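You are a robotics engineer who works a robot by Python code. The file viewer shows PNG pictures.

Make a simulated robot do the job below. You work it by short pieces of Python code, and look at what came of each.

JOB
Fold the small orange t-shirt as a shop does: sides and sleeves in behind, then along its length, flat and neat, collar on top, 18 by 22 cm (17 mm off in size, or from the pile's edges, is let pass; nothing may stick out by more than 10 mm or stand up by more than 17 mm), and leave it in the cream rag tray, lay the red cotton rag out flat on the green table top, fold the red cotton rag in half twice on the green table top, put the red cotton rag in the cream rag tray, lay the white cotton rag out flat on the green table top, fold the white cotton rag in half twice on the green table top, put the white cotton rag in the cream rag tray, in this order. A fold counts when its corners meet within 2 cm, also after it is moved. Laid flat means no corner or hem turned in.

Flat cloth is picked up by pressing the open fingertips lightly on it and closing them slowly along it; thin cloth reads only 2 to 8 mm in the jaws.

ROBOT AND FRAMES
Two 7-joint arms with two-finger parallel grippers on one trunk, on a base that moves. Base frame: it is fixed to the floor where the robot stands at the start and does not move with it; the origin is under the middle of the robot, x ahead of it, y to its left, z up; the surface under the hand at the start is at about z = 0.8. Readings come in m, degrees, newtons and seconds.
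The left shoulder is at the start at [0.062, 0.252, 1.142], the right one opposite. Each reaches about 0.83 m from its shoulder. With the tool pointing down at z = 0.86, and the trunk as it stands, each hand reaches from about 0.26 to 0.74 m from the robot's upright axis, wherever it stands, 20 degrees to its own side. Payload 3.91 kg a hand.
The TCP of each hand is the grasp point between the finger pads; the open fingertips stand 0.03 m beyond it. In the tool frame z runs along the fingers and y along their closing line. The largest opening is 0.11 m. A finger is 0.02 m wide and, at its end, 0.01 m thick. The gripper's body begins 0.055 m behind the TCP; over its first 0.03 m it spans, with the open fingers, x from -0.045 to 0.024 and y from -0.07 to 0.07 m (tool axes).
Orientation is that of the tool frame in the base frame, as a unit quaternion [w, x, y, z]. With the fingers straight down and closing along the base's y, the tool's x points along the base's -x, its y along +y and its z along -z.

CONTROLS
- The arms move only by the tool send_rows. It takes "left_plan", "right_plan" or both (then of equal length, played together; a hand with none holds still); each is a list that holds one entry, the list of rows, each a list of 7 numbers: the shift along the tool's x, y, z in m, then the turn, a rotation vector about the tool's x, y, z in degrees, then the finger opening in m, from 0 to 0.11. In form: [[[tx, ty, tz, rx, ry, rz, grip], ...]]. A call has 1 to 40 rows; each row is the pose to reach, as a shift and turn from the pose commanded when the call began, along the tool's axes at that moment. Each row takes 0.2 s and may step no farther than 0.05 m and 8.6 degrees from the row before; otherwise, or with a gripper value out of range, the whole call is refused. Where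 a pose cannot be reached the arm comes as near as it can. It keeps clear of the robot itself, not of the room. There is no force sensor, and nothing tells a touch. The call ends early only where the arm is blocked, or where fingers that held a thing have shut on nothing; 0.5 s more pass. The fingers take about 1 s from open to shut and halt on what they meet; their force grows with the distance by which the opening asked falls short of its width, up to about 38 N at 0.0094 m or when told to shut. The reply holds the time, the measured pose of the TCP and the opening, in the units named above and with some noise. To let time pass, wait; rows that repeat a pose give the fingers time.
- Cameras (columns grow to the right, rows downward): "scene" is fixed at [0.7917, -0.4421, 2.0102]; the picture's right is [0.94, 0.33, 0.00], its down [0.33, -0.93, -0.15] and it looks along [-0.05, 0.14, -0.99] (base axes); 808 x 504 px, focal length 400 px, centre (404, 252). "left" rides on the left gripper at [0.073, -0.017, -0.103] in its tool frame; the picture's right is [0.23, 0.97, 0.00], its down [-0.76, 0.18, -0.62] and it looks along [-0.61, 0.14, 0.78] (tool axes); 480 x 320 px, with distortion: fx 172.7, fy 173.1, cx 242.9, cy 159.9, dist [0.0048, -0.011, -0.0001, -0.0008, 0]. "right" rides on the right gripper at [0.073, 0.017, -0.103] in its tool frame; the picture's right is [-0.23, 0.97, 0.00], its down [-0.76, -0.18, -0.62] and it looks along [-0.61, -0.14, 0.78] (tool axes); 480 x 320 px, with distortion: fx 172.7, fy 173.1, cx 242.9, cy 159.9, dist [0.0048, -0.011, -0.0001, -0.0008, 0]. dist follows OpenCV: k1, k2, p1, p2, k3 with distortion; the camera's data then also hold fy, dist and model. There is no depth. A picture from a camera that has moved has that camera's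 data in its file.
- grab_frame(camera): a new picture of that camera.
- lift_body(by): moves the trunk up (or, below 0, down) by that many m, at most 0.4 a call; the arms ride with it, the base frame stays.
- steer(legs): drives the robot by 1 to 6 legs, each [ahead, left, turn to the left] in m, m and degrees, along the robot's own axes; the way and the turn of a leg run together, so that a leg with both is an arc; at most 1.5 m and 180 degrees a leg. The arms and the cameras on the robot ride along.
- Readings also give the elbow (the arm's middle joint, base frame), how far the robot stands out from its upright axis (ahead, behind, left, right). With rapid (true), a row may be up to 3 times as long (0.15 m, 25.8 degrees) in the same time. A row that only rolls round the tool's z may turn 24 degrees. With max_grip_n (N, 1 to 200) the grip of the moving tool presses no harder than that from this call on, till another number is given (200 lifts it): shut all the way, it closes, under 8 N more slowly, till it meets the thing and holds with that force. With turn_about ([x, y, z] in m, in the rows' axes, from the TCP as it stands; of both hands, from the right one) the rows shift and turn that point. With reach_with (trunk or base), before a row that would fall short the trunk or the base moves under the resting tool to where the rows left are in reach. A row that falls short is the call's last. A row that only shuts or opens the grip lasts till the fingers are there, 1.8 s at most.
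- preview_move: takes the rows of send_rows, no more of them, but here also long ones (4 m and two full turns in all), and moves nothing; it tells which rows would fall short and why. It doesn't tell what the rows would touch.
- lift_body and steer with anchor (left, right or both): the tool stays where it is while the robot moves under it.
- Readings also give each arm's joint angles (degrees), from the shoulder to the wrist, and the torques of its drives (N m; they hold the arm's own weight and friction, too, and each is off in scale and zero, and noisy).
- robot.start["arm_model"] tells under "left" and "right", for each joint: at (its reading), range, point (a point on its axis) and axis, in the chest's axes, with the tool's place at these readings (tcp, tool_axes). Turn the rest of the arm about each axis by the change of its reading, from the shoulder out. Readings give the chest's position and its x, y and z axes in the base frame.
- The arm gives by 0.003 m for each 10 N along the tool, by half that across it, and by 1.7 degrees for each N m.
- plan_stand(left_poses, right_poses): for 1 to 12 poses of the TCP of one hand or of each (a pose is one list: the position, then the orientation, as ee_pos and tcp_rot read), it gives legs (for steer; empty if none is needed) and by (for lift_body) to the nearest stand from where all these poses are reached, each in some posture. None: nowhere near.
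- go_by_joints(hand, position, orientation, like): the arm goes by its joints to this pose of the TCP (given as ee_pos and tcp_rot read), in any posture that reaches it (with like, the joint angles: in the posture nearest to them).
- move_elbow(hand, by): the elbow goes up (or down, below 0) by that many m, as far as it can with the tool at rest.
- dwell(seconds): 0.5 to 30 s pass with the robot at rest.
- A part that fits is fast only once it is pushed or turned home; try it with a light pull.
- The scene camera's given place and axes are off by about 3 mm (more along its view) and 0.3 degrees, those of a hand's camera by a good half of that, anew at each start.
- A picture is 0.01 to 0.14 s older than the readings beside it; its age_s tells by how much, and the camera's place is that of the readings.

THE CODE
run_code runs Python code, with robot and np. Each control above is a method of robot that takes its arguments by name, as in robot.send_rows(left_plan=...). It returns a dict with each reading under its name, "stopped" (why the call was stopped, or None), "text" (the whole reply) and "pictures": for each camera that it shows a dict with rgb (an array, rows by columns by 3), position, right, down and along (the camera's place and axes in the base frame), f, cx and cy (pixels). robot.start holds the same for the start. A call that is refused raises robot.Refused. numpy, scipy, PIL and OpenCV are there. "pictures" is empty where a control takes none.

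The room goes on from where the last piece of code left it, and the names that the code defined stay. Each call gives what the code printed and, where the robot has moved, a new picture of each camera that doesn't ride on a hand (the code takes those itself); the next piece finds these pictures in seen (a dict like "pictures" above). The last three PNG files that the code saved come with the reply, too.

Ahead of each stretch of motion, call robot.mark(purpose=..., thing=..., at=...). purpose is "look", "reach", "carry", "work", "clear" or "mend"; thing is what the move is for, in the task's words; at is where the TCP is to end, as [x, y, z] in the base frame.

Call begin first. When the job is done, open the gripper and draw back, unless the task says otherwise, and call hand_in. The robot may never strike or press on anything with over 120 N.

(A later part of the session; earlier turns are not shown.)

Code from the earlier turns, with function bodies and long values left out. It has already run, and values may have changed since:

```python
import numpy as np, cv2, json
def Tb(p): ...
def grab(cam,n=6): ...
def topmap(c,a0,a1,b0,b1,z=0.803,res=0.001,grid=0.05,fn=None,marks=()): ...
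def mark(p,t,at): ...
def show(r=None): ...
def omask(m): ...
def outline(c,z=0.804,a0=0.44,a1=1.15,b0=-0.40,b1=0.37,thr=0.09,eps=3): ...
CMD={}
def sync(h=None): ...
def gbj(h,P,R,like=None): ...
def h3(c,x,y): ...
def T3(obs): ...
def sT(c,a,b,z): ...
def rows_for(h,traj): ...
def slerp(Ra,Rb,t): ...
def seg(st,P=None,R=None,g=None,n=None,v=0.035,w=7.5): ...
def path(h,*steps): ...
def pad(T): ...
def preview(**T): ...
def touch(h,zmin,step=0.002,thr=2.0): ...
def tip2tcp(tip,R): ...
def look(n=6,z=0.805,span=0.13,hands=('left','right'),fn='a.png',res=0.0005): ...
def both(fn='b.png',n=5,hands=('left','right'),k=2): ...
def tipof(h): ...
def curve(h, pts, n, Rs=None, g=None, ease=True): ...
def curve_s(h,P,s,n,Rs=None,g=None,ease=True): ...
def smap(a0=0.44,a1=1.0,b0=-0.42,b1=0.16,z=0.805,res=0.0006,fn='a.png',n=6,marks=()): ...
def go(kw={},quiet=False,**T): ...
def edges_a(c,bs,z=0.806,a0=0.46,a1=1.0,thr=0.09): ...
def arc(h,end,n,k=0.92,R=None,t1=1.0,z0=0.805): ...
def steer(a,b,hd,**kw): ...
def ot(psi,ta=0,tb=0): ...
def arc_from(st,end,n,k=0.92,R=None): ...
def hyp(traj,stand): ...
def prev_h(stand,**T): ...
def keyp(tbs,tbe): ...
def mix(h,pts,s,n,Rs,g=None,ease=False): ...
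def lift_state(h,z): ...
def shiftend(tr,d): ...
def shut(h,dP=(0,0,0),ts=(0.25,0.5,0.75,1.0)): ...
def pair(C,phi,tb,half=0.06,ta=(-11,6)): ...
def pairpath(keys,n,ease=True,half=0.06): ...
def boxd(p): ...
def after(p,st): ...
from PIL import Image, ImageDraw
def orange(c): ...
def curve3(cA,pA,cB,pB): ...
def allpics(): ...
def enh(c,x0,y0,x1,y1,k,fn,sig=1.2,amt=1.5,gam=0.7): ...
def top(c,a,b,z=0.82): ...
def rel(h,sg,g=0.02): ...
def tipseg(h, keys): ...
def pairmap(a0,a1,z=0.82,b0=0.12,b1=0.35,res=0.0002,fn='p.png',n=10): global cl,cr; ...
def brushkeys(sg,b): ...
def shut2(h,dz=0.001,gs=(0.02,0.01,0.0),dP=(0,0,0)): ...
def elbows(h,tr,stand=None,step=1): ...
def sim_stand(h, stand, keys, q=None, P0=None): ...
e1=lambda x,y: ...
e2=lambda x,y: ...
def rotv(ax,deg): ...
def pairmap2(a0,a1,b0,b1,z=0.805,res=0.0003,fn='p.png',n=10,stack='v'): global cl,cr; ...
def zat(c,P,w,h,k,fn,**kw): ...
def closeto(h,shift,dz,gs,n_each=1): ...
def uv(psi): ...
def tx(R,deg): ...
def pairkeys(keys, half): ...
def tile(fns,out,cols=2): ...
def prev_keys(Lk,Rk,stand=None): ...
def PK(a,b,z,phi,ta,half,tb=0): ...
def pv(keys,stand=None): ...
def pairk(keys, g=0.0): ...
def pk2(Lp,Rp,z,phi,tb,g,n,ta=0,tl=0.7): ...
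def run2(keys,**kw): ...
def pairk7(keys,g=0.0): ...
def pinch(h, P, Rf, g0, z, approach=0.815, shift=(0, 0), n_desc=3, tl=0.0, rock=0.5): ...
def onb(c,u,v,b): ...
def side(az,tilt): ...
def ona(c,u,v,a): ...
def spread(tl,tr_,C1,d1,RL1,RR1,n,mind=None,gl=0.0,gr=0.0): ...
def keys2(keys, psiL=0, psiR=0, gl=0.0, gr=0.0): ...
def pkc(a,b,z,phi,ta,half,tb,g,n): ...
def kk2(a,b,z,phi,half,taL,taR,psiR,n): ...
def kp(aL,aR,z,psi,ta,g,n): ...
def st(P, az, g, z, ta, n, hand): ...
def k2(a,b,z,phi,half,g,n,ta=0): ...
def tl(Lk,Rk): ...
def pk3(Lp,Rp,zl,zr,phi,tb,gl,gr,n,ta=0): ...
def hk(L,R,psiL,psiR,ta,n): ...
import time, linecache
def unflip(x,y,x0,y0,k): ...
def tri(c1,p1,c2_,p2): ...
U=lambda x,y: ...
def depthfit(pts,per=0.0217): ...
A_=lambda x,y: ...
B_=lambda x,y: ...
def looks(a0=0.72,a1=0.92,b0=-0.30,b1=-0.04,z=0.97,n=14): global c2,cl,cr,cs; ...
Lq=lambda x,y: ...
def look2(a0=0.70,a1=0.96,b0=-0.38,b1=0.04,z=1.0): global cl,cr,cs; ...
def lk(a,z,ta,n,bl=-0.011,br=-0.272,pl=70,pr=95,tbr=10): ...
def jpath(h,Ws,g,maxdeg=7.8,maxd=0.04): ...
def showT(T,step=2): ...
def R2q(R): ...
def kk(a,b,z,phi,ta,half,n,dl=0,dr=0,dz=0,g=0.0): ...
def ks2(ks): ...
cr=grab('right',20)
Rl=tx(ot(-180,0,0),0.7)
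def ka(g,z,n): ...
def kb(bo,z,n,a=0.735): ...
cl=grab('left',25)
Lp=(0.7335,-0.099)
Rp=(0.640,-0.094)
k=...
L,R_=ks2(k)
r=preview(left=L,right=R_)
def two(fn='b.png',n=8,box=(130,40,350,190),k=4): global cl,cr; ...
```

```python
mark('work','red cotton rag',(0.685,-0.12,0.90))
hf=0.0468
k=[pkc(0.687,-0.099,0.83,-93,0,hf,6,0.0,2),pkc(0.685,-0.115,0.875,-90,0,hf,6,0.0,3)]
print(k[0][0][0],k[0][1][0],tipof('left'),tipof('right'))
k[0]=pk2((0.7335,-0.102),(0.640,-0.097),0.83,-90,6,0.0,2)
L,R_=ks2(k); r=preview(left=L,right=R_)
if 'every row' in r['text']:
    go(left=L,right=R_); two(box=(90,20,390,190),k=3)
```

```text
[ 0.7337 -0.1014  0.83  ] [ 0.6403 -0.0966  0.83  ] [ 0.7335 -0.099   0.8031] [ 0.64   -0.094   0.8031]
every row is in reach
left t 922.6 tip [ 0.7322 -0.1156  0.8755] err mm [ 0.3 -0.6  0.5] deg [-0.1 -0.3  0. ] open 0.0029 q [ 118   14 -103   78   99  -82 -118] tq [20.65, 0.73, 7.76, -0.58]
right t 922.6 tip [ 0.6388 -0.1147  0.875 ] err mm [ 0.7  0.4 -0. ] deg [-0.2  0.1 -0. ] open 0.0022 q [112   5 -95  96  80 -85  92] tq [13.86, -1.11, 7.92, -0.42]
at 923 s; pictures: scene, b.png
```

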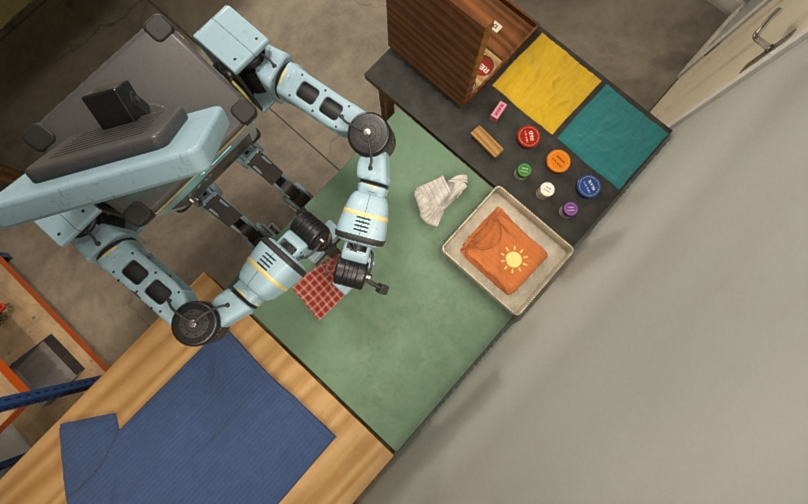

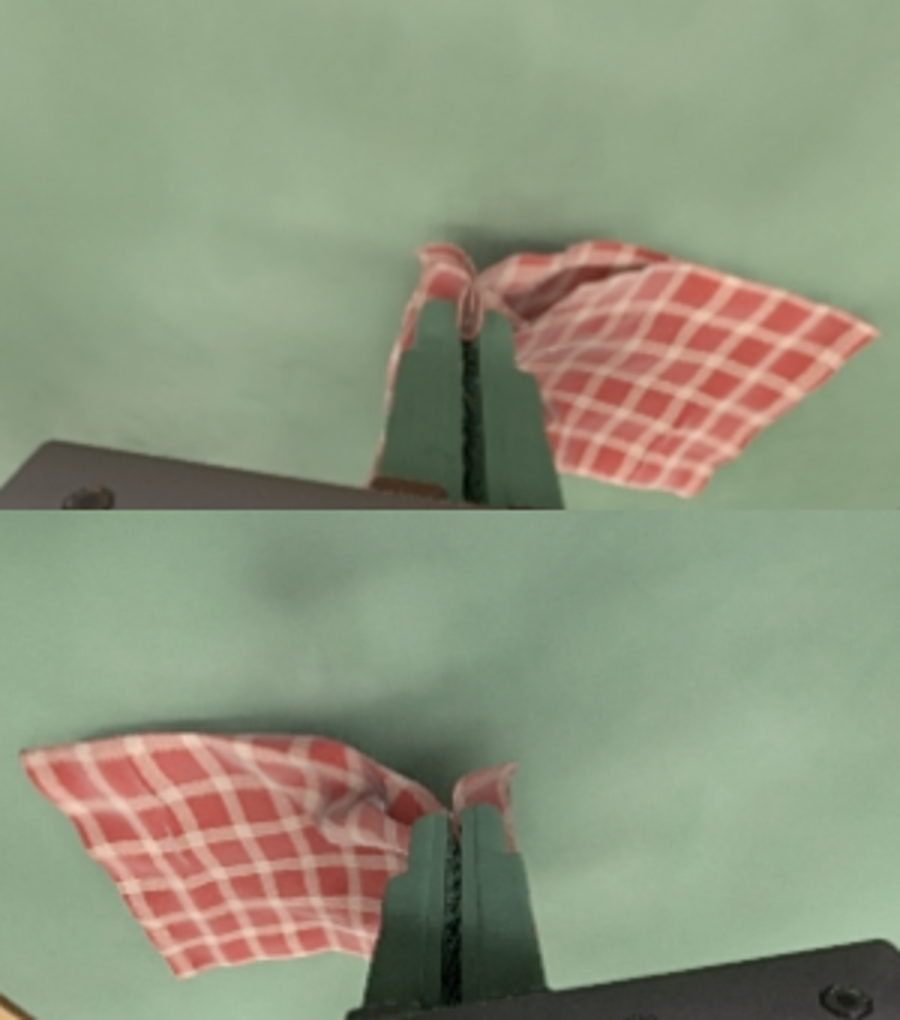

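```python
k=[pkc(0.68,-0.145,0.95,-88,0,hf,6,0.0,3),pkc(0.665,-0.165,1.02,-72,4,hf,6,0.0,3),pkc(0.635,-0.165,1.042,-25,12,hf,6,0.0,7),pkc(0.62,-0.165,1.042,0,14,hf,6,0.0,5)]
L,R_=ks2(k); r=preview(left=L,right=R_); print(elbows('left',L,step=6)); print(elbows('right',R_,step=6))
if 'every row' in r['text']:
    mark('work','red cotton rag',(0.615,-0.165,1.07))
    go(left=L,right=R_); time.sleep(2.7); two(box=(90,0,390,170),k=3)
    c=smap(0.50,0.74,-0.30,-0.03,z=0.90,res=0.0004,fn='a.png',n=6)
```

```text
every row is in reach
[([0.59, 0.13, 1.16], 0, [121, 13, -101, 78, 101, -84, -116]), ([0.58, 0.15, 1.23], 0, [132, 17, -95, 87, 110, -86, -87]), ([0.55, 0.21, 1.26], 0, [139, 28, -96, 110, 105, -76, -34]), ([0.54, 0.21, 1.29], 0, [145, 27, -99, 120, 101, -76, 1])]
[([0.6, -0.43, 1.13], 0, [115, 8, -93, 100, 82, -88, 92]), ([0.59, -0.48, 1.2], 0, [126, 16, -83, 110, 94, -99, 69]), ([0.58, -0.51, 1.21], 0, [127, 22, -80, 117, 92, -99, 30]), ([0.57, -0.54, 1.2], 0, [125, 26, -78, 120, 90, -95, 4])]
left t 926.7 tip [ 0.62   -0.1182  1.0421] err mm [-0.  -0.   0.1] deg [ 0.  -0.   0.1] open 0.0029 q [ 145   27 -101  120  101  -74    1] tq [15.59, 0.65, 6.8, -2.57]
right t 926.7 tip [ 0.6207 -0.2114  1.0411] err mm [ 0.8  0.5 -0.8] deg [-0.1  0.2 -0. ] open 0.0022 q [125  26 -80 120  90 -93   3] tq [12.16, 0.94, 7.49, -1.64]
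at 927 s; pictures: scene, b.png, a.png
```

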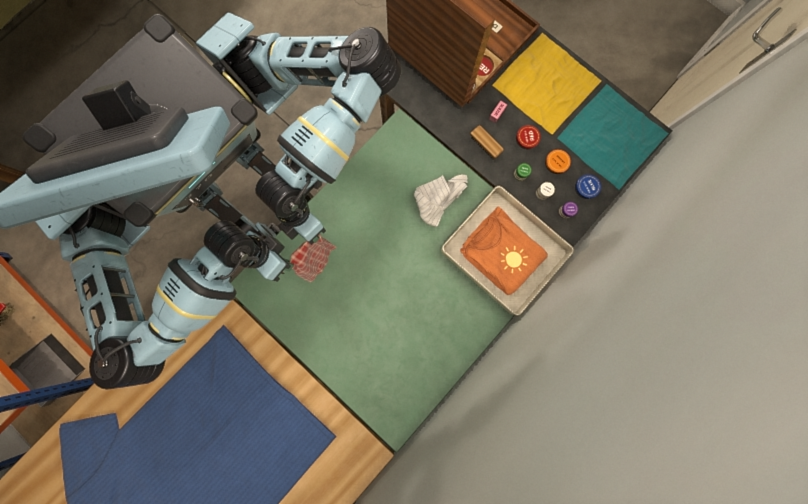

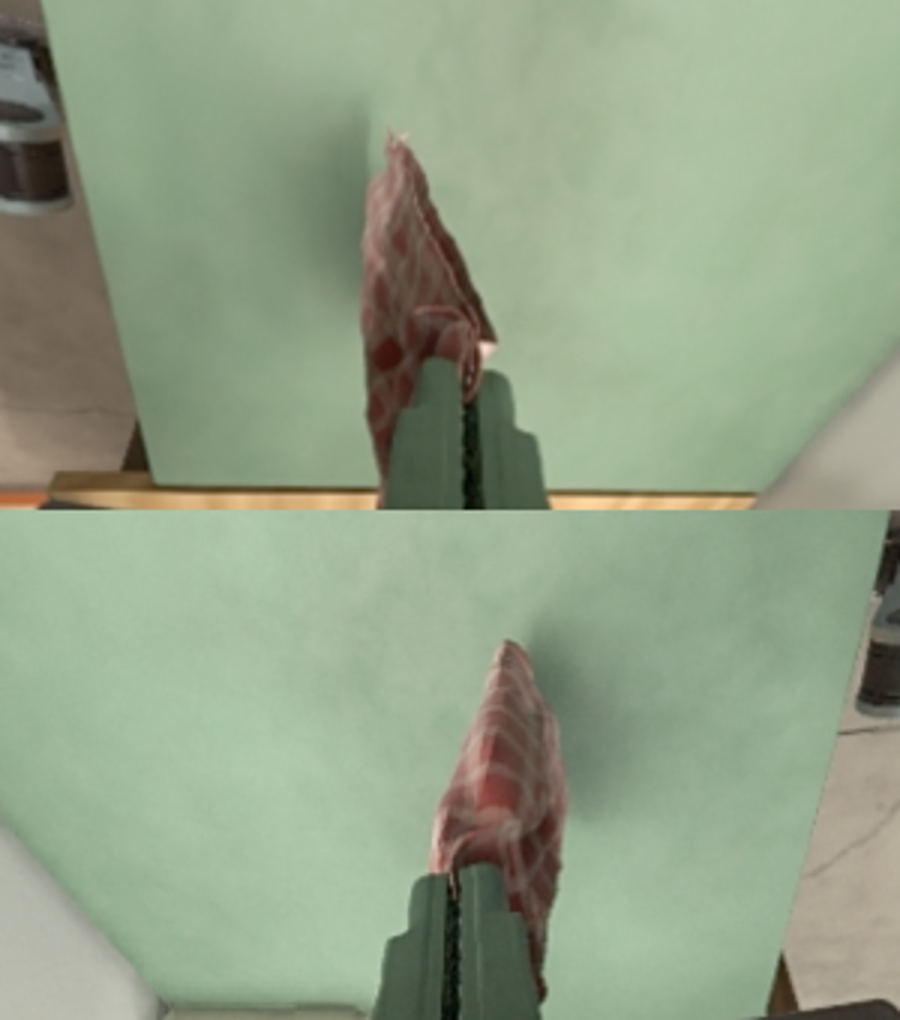

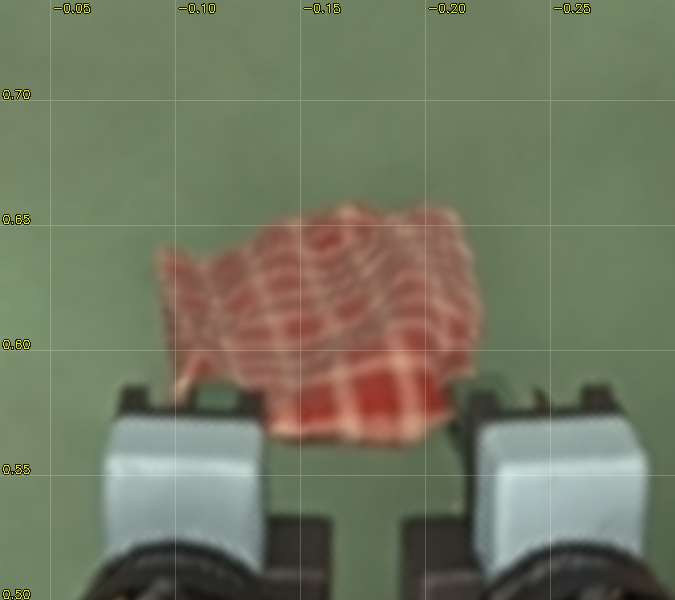

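```python
k=[pkc(0.628,-0.165,1.02,0,13,hf,6,0.0,1),pkc(0.655,-0.165,0.997,0,10,hf,6,0.0,2),pkc(0.69,-0.165,0.976,0,8,hf,6,0.0,2),pkc(0.725,-0.165,0.95,0,6,hf,6,0.0,2),pkc(0.752,-0.165,0.925,0,4,hf,6,0.0,2)]
L,R_=ks2(k); r=preview(left=L,right=R_)
if 'every row' in r['text']:
    mark('work','red cotton rag',(0.75,-0.165,0.955))
    go(left=L,right=R_)
    pairmap2(0.60,0.80,-0.26,-0.07,z=0.805,res=0.00033,stack='h')
    Image.fromarray(np.vstack([cl['rgb'][:190,60:420],cr['rgb'][:190,60:420]])).resize((1080,1140),Image.BICUBIC).save('b.png')
```

```text
every row is in reach
left t 929.6 tip [ 0.7512 -0.1189  0.925 ] err mm [-1.  -0.5  0. ] deg [-0.3 -0.4 -0.2] open 0.0029 q [ 126   19 -107   86  101  -71  -26] tq [20.74, 2.09, 7.26, -1.4]
right t 929.6 tip [ 0.7522 -0.2113  0.9241] err mm [ 0.3  0.5 -0.9] deg [ 0.1  0.1 -0.1] open 0.0022 q [112  19 -86  85  85 -85 -24] tq [16.01, 0.94, 7.78, 0.07]
cams [ 0.7264 -0.0323  1.048 ] [ 0.7279 -0.2976  1.0471]
at 930 s; pictures: scene, p.png, b.png
```

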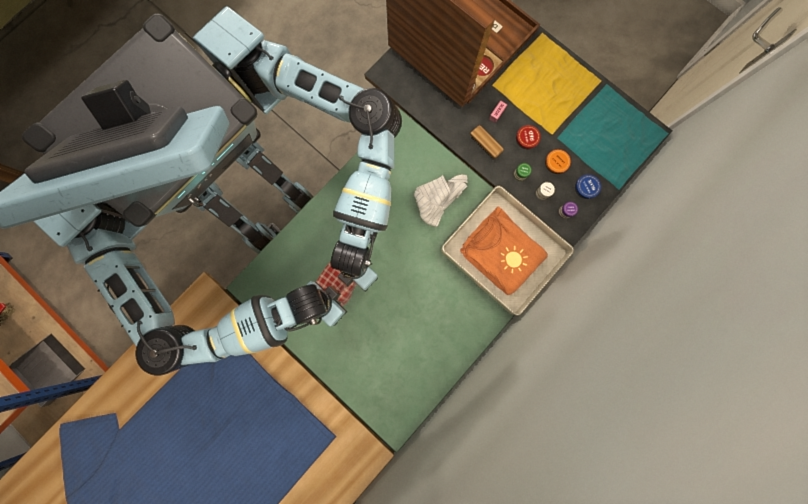

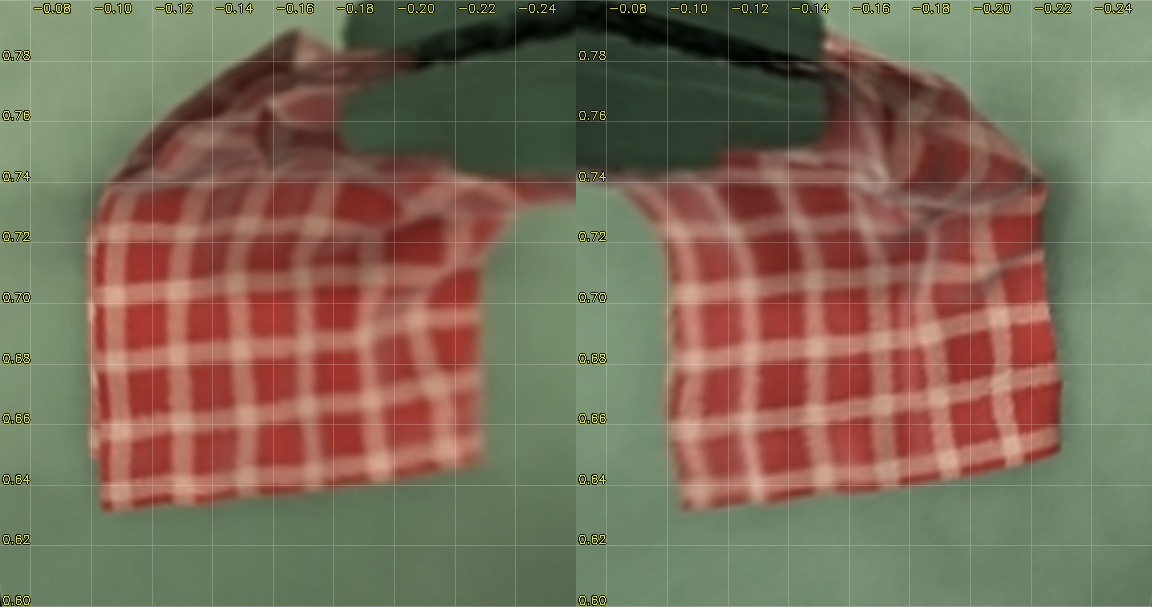

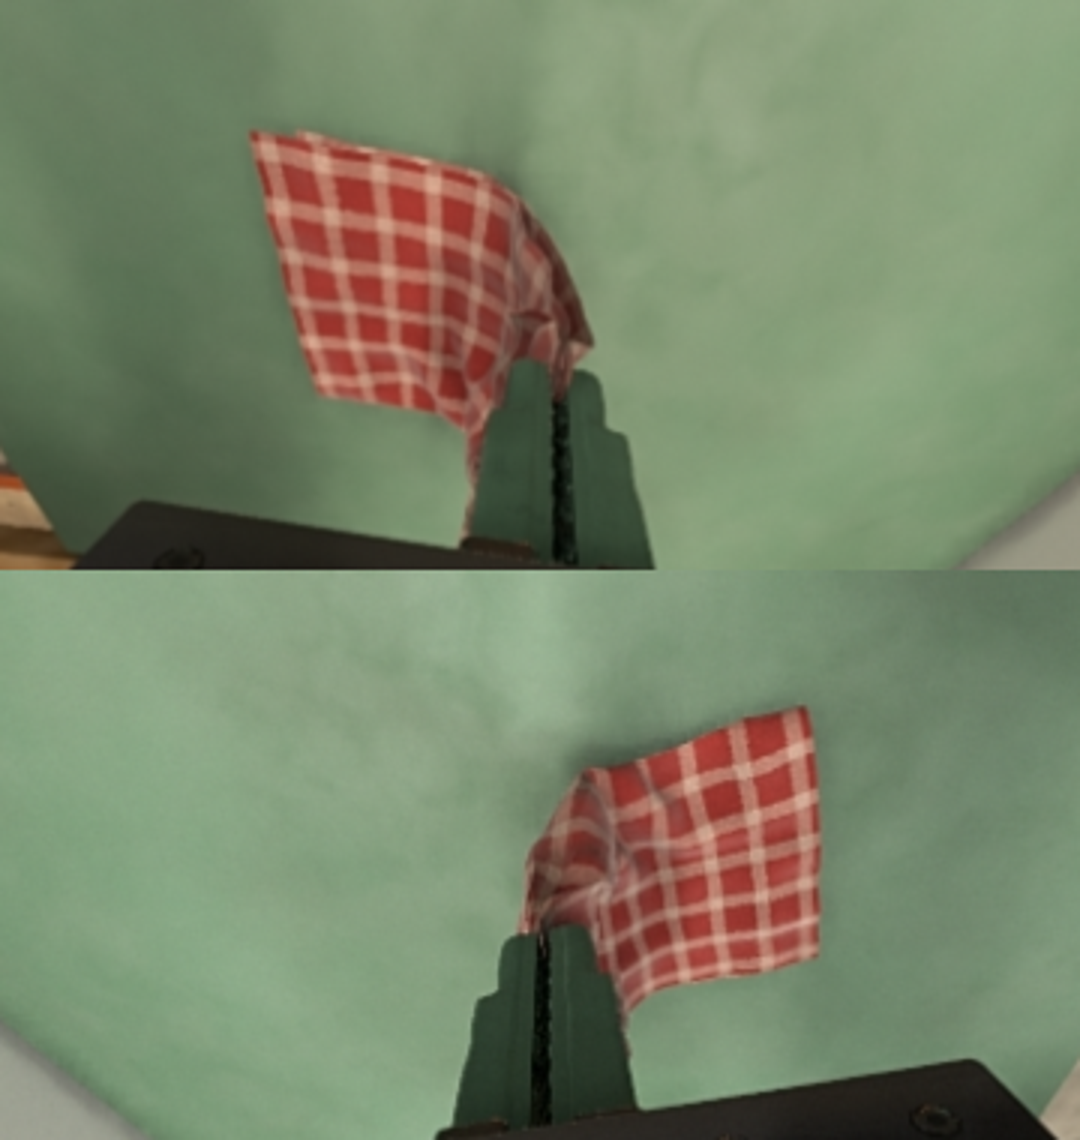

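```python
cl=grab('left',50); topmap(cl,0.62,0.76,-0.14,-0.085,z=0.804,res=0.00013,grid=0.01,fn='a.png')
zat(cl,(0.70,-0.10,0.83),150,120,7,'b.png')
```

```text
b.png 124 0 7
at 930 s; pictures: a.png, b.png
```

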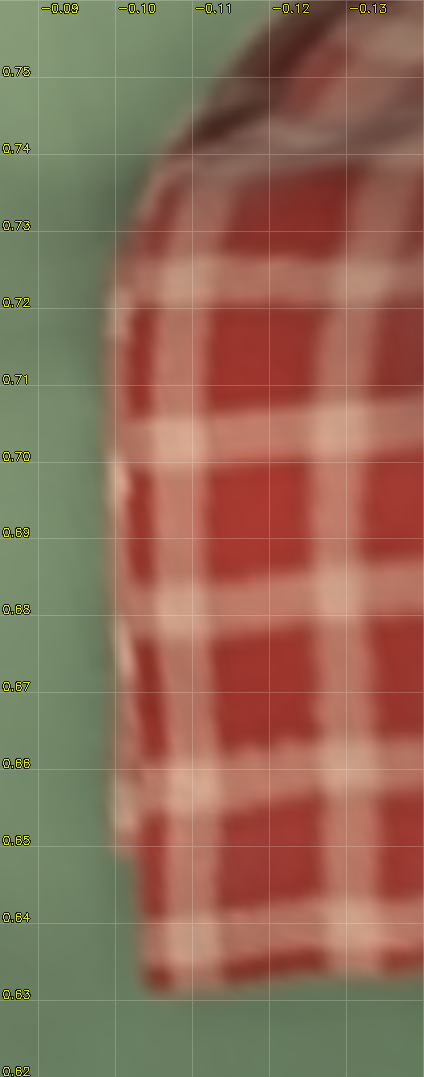

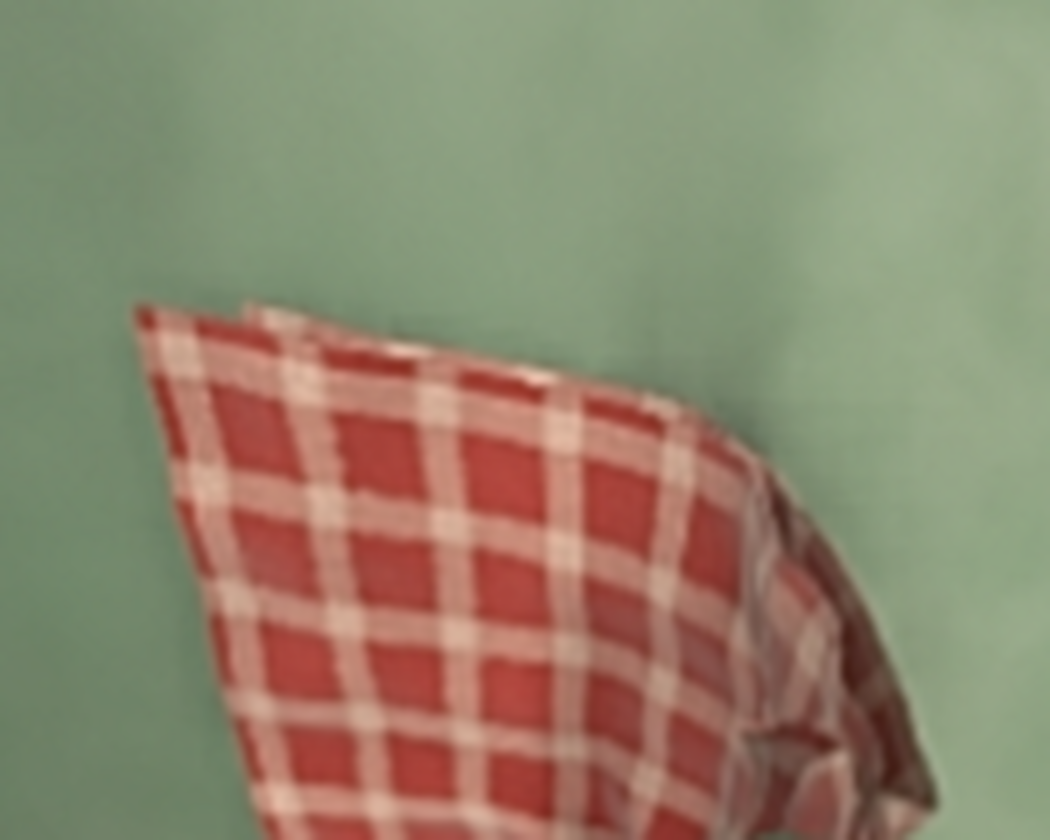

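```python
mark('mend','red cotton rag',(0.77,-0.165,0.955))
k=[pkc(0.71,-0.165,0.975,0,8,hf,6,0.0,2),pkc(0.64,-0.165,1.025,0,12,hf,6,0.0,3),pkc(0.585,-0.165,1.04,0,14,hf,6,0.0,4)]
L,R_=ks2(k); r=preview(left=L,right=R_)
if 'every row' in r['text']:
    go(left=L,right=R_); time.sleep(2.7)
    cl=grab('left',25); zat(cl,(0.585,-0.10,0.90),70,110,9,'b.png')
    cs=grab('scene',12); zat(cs,(0.59,-0.16,0.90),70,70,12,'a.png')
```

```text
every row is in reach
left t 932.0 tip [ 0.5851 -0.1188  1.0399] err mm [ 0.2 -0.7 -0. ] deg [0.3 0.1 0.1] open 0.0029 q [ 147   27 -100  126  101  -73    7] tq [14.62, 1.85, 6.61, -3.11]
right t 932.0 tip [ 0.5847 -0.212   1.0402] err mm [-0.3 -0.1  0.2] deg [-0.1 -0.1  0. ] open 0.0022 q [126  26 -79 126  91 -94  10] tq [11.74, 0.06, 6.77, -2.48]
b.png 190 0 9
a.png 271 217 12
at 934 s; pictures: scene, b.png, a.png
```

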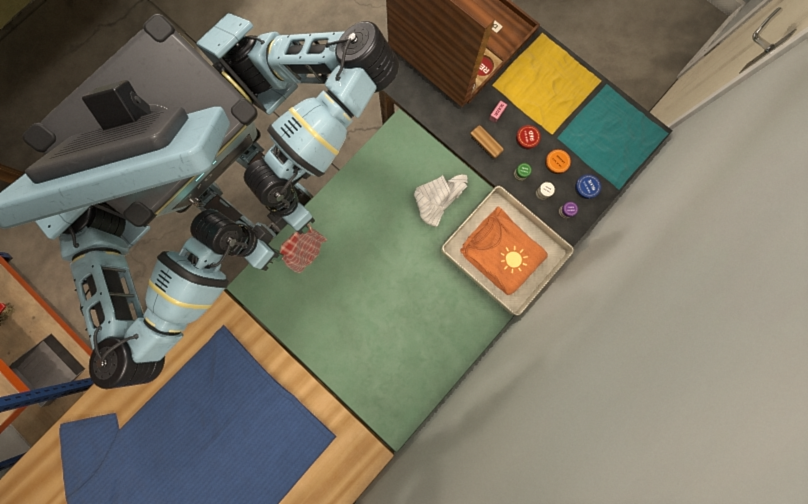

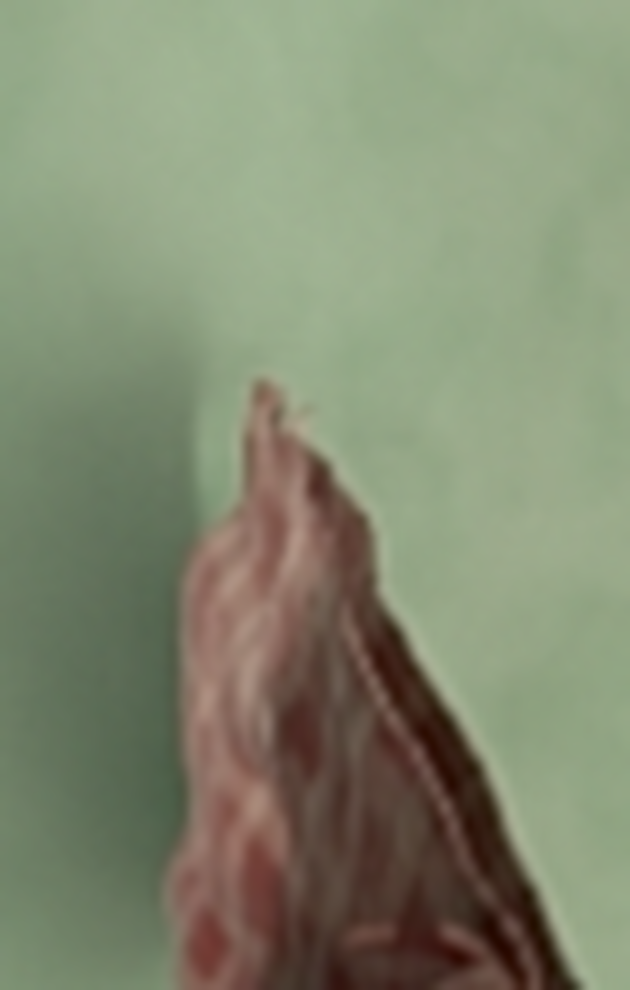

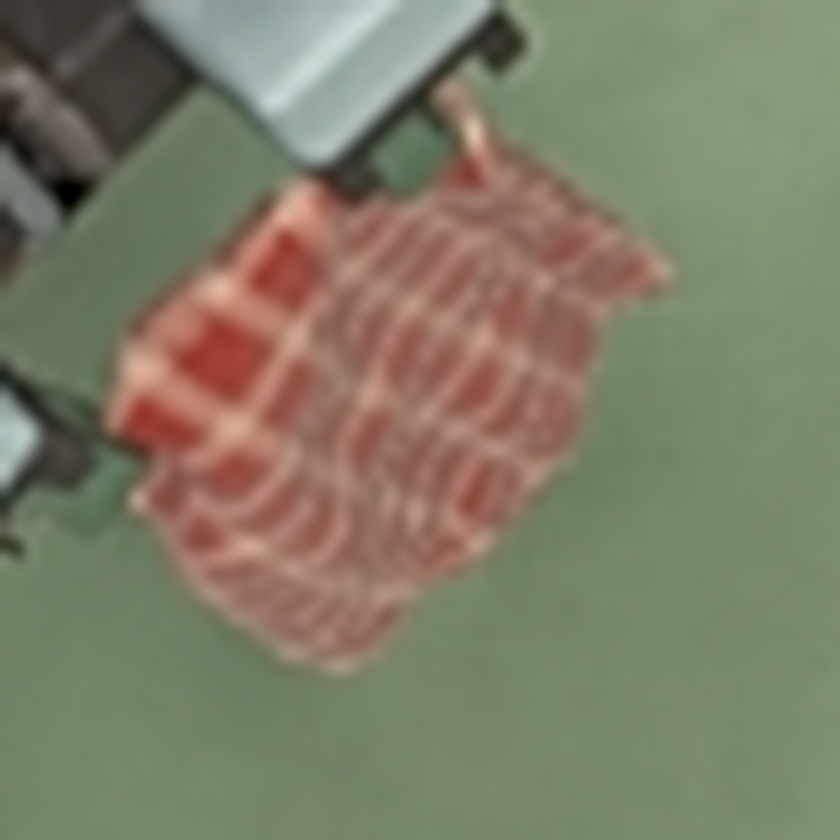

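```python
k=[pkc(0.595,-0.165,1.018,0,14,hf,6,0.0,1),pkc(0.63,-0.165,1.005,0,12,hf,6,0.0,1),pkc(0.675,-0.165,0.993,0,10,hf,6,0.0,2),pkc(0.72,-0.165,0.975,0,8,hf,6,0.0,2),pkc(0.76,-0.165,0.952,0,7,hf,6,0.0,2),pkc(0.795,-0.165,0.925,0,6,hf,6,0.0,2)]
L,R_=ks2(k); r=preview(left=L,right=R_)
if 'every row' in r['text']:
    go(left=L,right=R_)
    pairmap2(0.63,0.83,-0.26,-0.07,z=0.805,res=0.00033,stack='h',n=16)
```

```text
every row is in reach
left t 936.8 tip [ 0.7945 -0.1189  0.9248] err mm [-0.6 -0.6 -0.2] deg [-0.3 -0.2  0.1] open 0.0029 q [ 125   16 -107   76  101  -71  -32] tq [21.82, 2.01, 6.93, -1.63]
right t 936.8 tip [ 0.7945 -0.2118  0.9245] err mm [-0.5 -0.  -0.5] deg [ 0.  -0.1 -0. ] open 0.0022 q [113  16 -87  75  85 -83 -31] tq [17.12, 0.94, 7.34, -0.15]
cams [ 0.7651 -0.0326  1.0473] [ 0.7653 -0.2976  1.0468]
at 937 s; pictures: scene, p.png
```

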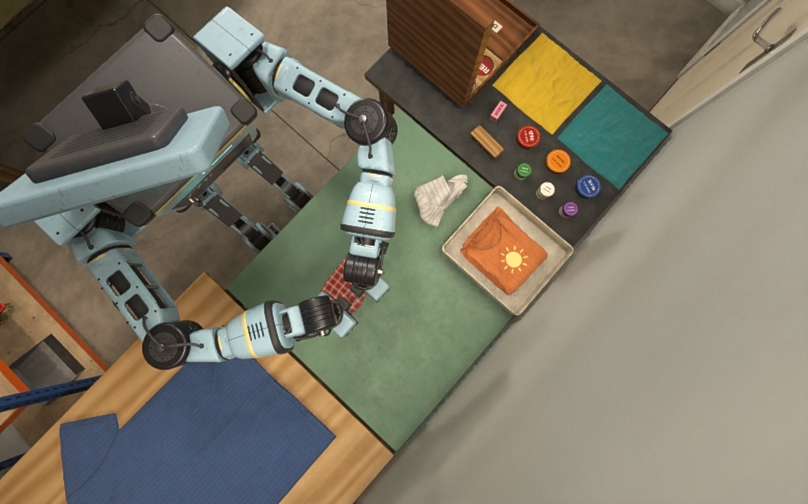

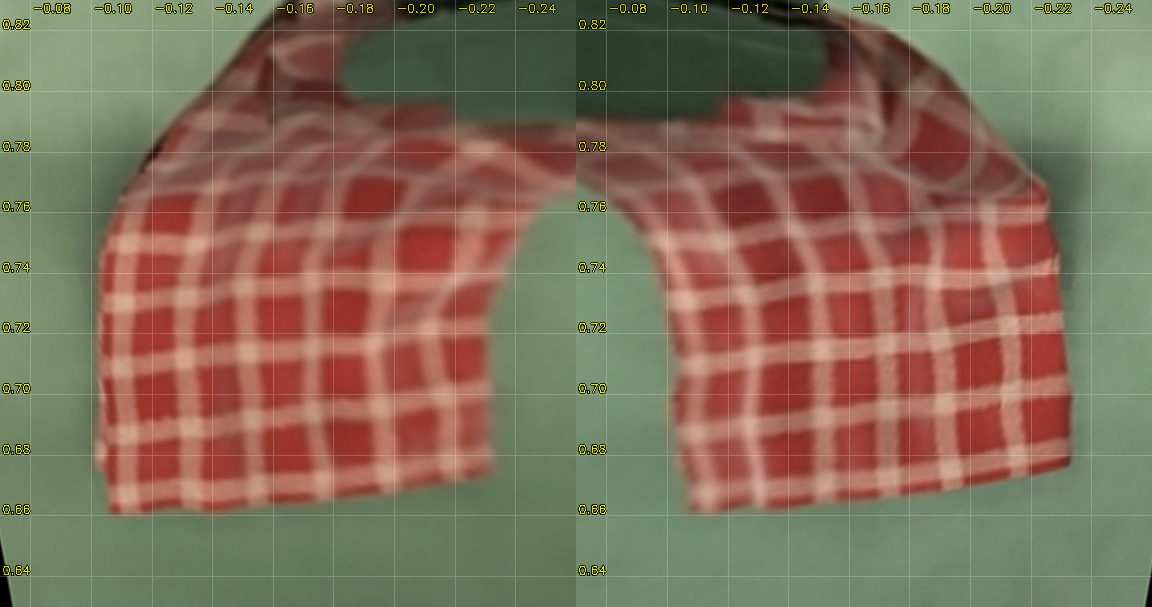

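```python
k=[pkc(0.785,-0.165,0.99,0,12,hf,6,0.0,2),pkc(0.79,-0.165,1.038,0,16,hf,6,0.0,3),pkc(0.785,-0.165,1.015,0,15,hf,6,0.0,2),pkc(0.755,-0.165,0.997,0,12,hf,6,0.0,1),pkc(0.715,-0.165,0.972,0,9,hf,6,0.0,2),pkc(0.675,-0.165,0.93,0,6,hf,6,0.0,2),pkc(0.635,-0.165,0.88,0,3,hf,6,0.0,2),pkc(0.605,-0.165,0.83,0,0,hf,6,0.0,2),pkc(0.595,-0.165,0.812,0,0,hf,6,0.0,2)]
L,R_=ks2(k); r=preview(left=L,right=R_)
if 'every row' in r['text']:
    mark('mend','red cotton rag',(0.595,-0.165,0.84))
    go(left=L,right=R_)
    c=smap(0.56,0.84,-0.27,-0.05,z=0.805,res=0.0003,fn='a.png',n=14); two(box=(60,20,420,190),k=3)
```

```text
every row is in reach
left t 940.9 tip [ 0.5942 -0.1186  0.8129] err mm [-0.8 -0.2  0.9] deg [-0.4  0.1 -0.2] open 0.0029 q [ 121   22 -117  114   84  -58    2] tq [16.11, 1.01, 6.07, 0.36]
right t 940.9 tip [ 0.5954 -0.2113  0.8115] err mm [ 0.4  0.4 -0.5] deg [ 0.2  0.  -0.3] open 0.0022 q [101  26 -96 114  73 -78   0] tq [12.52, -0.46, 7.34, 1.05]
at 941 s; pictures: scene, a.png, b.png
```

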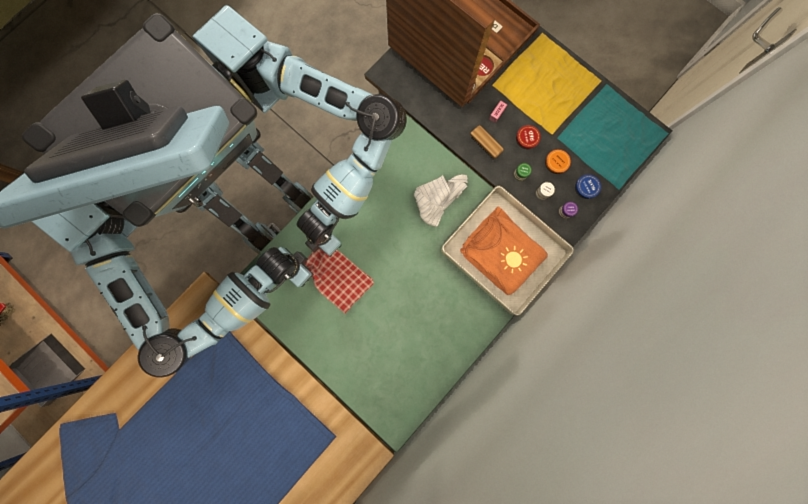

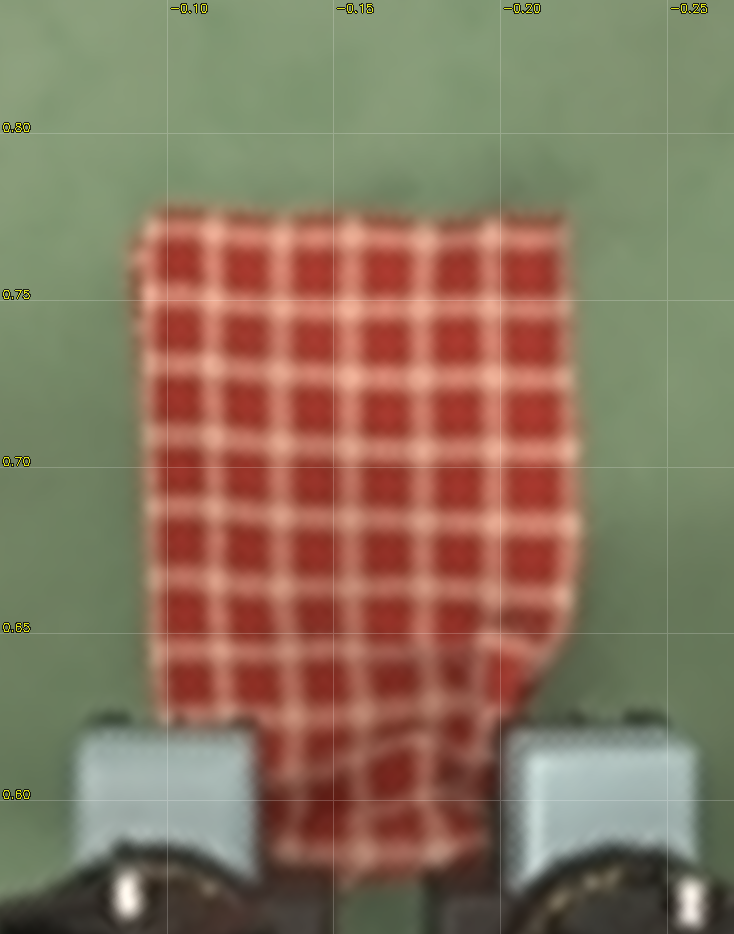

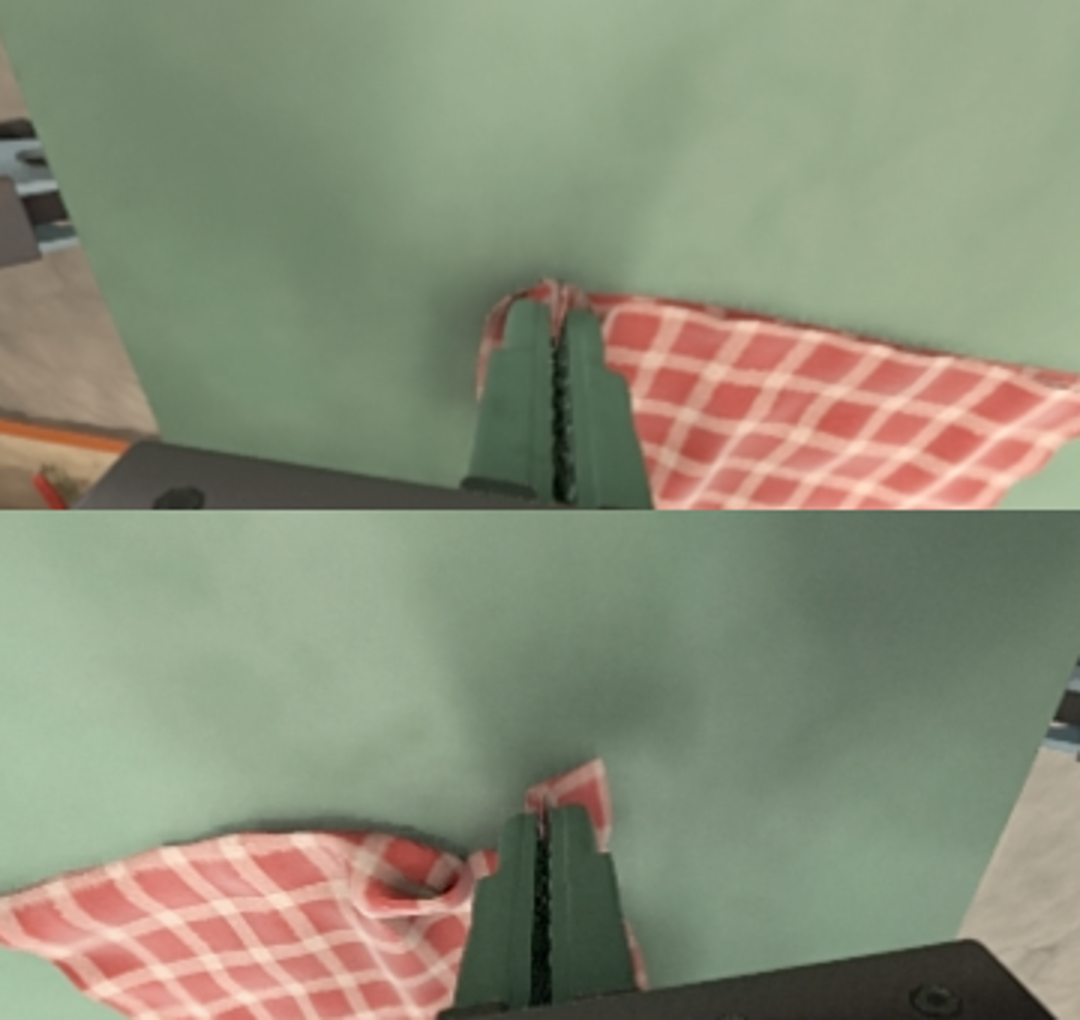

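```python
k=[pkc(0.594,-0.165,0.8040,0,0,hf,6,0.0,2)]+[pkc(0.595-g/2,-0.165,0.8040,0,0,hf,6,g,1) for g in(0.012,0.020,0.028,0.036,0.044,0.050,0.050)]+[pkc(0.570,-0.165,0.83,0,0,hf+0.002,6,0.05,2)]
L,R_=ks2(k); r=preview(left=L,right=R_)
if 'every row' in r['text']:
    go(left=L,right=R_)
    pairmap2(0.50,0.72,-0.25,-0.07,z=0.805,res=0.0003,stack='h',n=14)
    c=smap(0.60,0.81,-0.24,-0.07,z=0.805,res=0.00025,fn='a.png',n=20)
```

```text
every row is in reach
left t 943.5 tip [ 0.5693 -0.1172  0.8304] err mm [-0.7 -1.   0.4] deg [-0.1 -0.1 -0.1] open 0.0502 q [ 123   23 -117  120   84  -60    7] tq [16.59, 1.16, 7.06, 0.42]
right t 943.5 tip [ 0.5706 -0.2135  0.8298] err mm [ 0.7  0.3 -0.2] deg [0.  0.1 0.1] open 0.0504 q [103  27 -95 120  74 -80   4] tq [11.97, -0.46, 7.03, 0.61]
cams [ 0.5535 -0.0314  0.9556] [ 0.5548 -0.2995  0.9544]
at 943 s; pictures: scene, p.png, a.png
```

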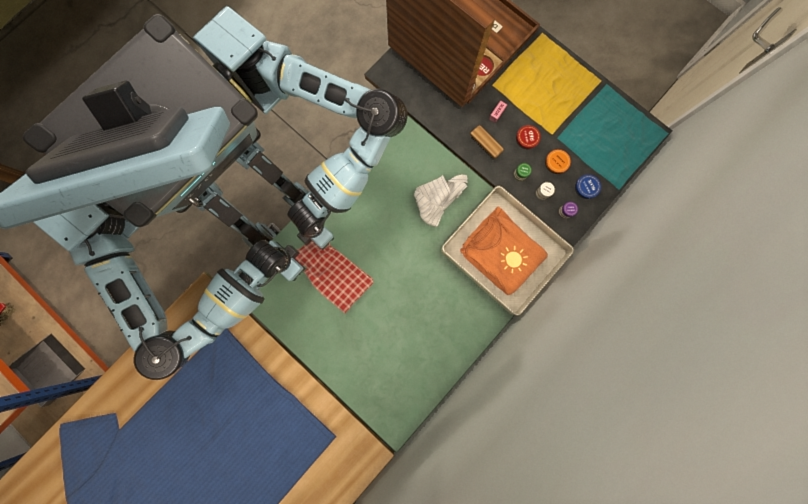

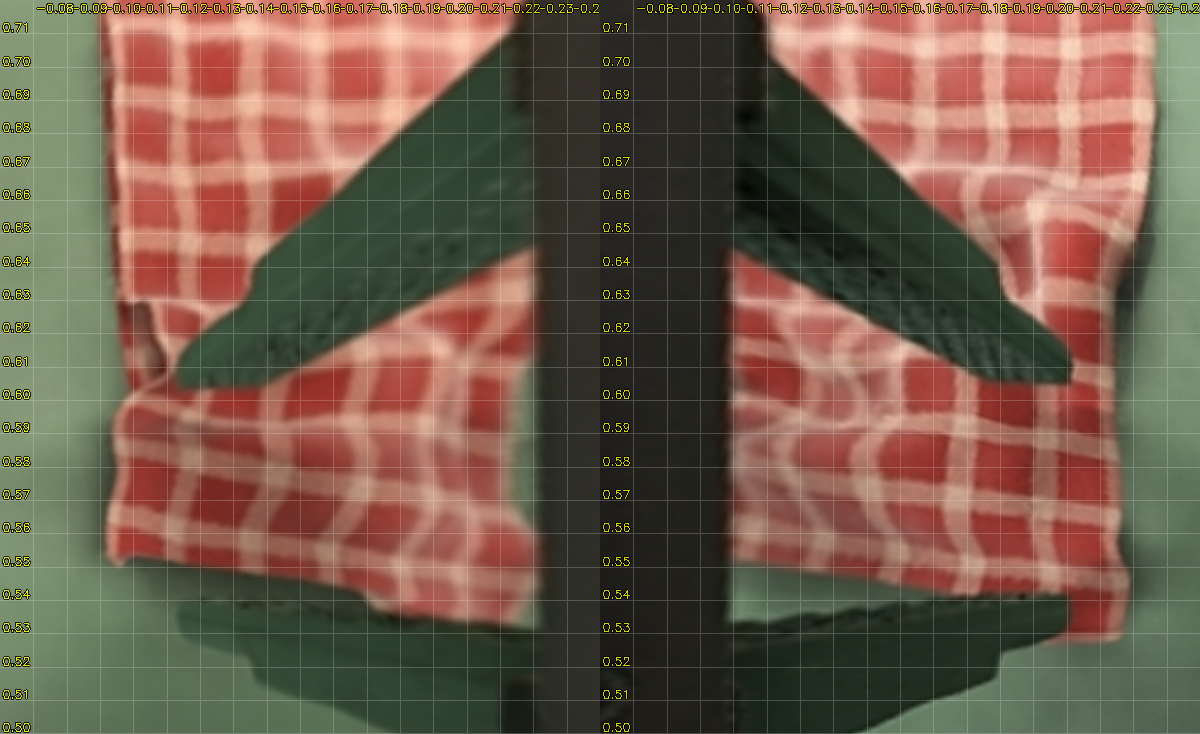

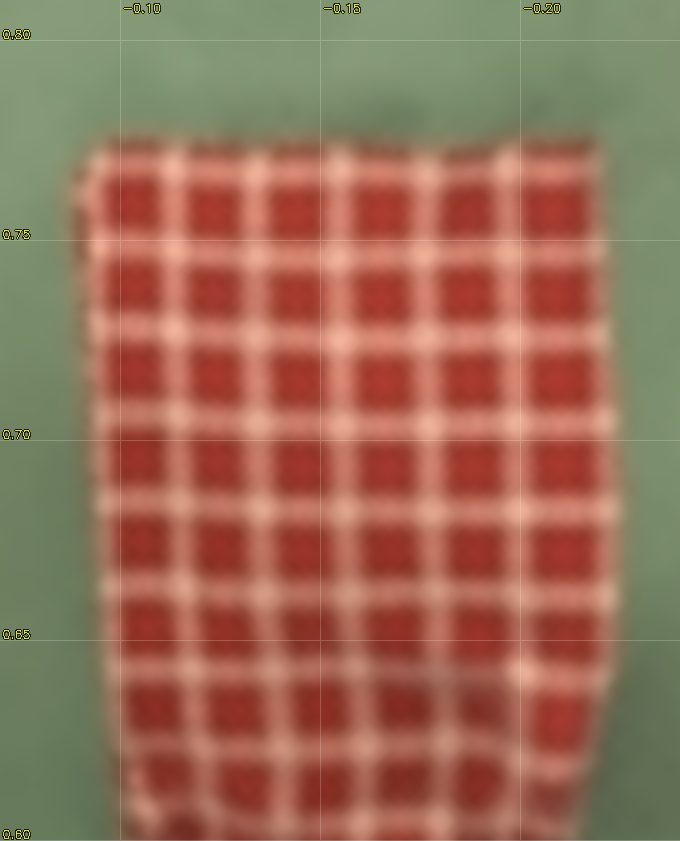

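```python
cl=grab('left',30); zat(cl,(0.595,-0.11,0.81),130,80,8,'a.png',amt=0.8,gam=0.75)
cr=grab('right',20); zat(cr,(0.595,-0.21,0.81),150,80,7,'b.png',amt=0.8,gam=0.75)
```

```text
a.png 207 77 8
b.png 144 87 7
at 943 s; pictures: a.png, b.png
```

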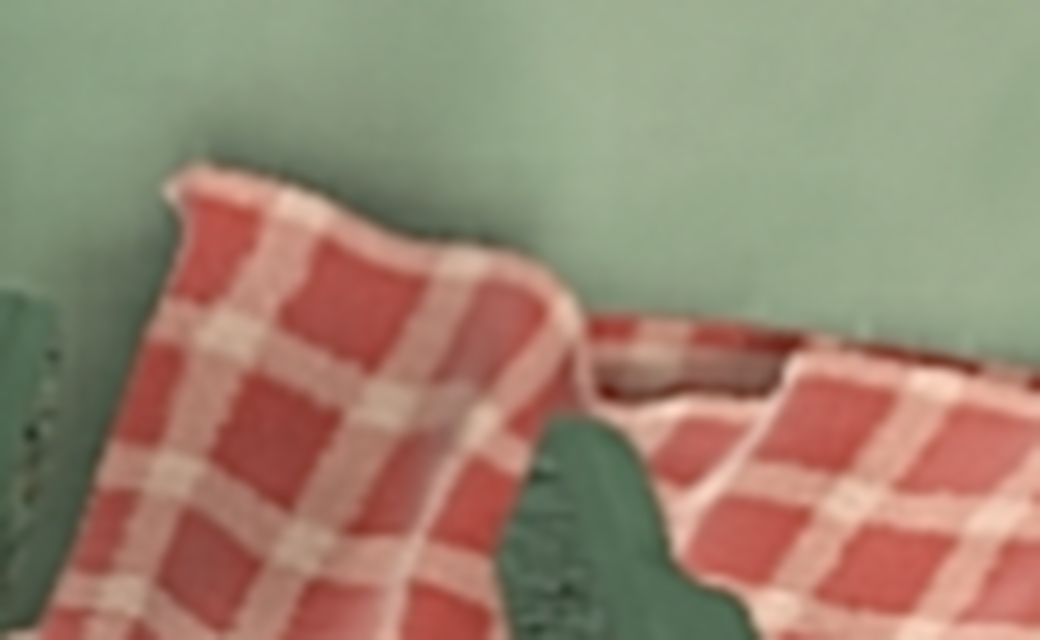

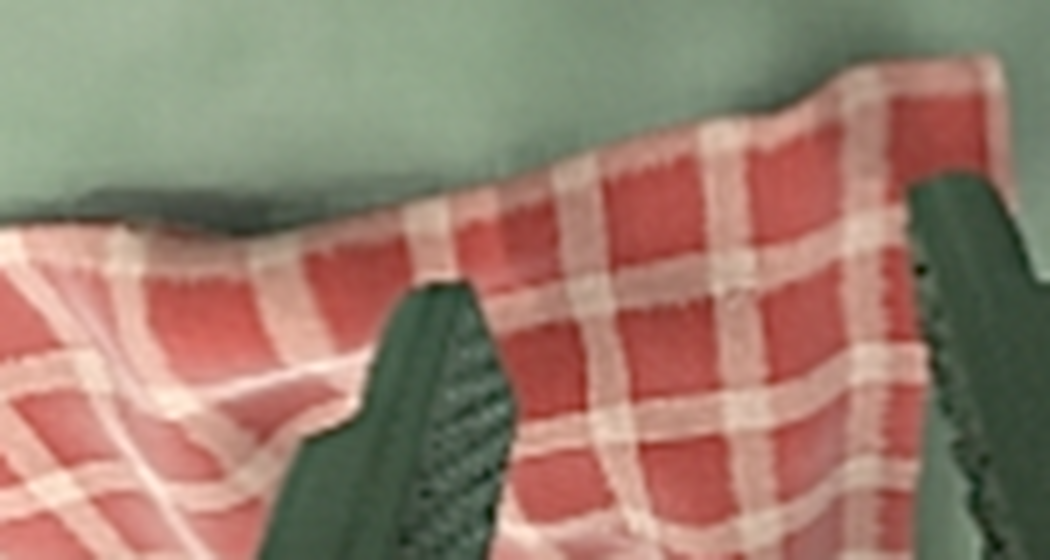

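```python
Rl=tx(ot(-90,0,0),0.7); fi=0.636
def kc(fo,z,n,b=-0.1195): g=fi-fo; return ((fi-g/2,b,z),Rl,g,n)
mark('mend','red cotton rag',(0.585,-0.12,0.833))
L=tipseg('left',[kc(0.568,0.826,3),kc(0.568,0.812,1),kc(0.568,0.8031,2)]+[kc(fo,0.8031,1) for fo in(0.561,0.554,0.547,0.540,0.533,0.528,0.528)]+[kc(0.528,0.828,2)])
R_=tipseg('right',[((0.575,-0.24,0.835),CMD['right'][1],0.05,2)])
r=preview(left=L,right=R_)
if 'every row' in r['text']:
    go(left=L,right=R_)
    cl=grab('left',20); zat(cl,(0.585,-0.11,0.81),170,90,6,'a.png',amt=0.8,gam=0.75)
    topmap(cl,0.50,0.69,-0.20,-0.07,z=0.805,res=0.00022,grid=0.01,fn='b.png')
```

```text
every row is in reach
left t 946.8 tip [ 0.5813 -0.1203  0.828 ] err mm [-0.8 -0.8  0. ] deg [-0.  -0.1  0. ] open 0.108 q [ 123   18 -117  115   87  -65    6] tq [17.14, 1.48, 6.99, 0.22]
right t 946.8 tip [ 0.575  -0.2394  0.835 ] err mm [ 0.1  0.6 -0. ] deg [0.  0.1 0.1] open 0.0504 q [103  31 -95 122  75 -80   1] tq [11.79, 0.3, 7.34, 0.94]
a.png 165 67 6
at 947 s; pictures: scene, a.png, b.png
```

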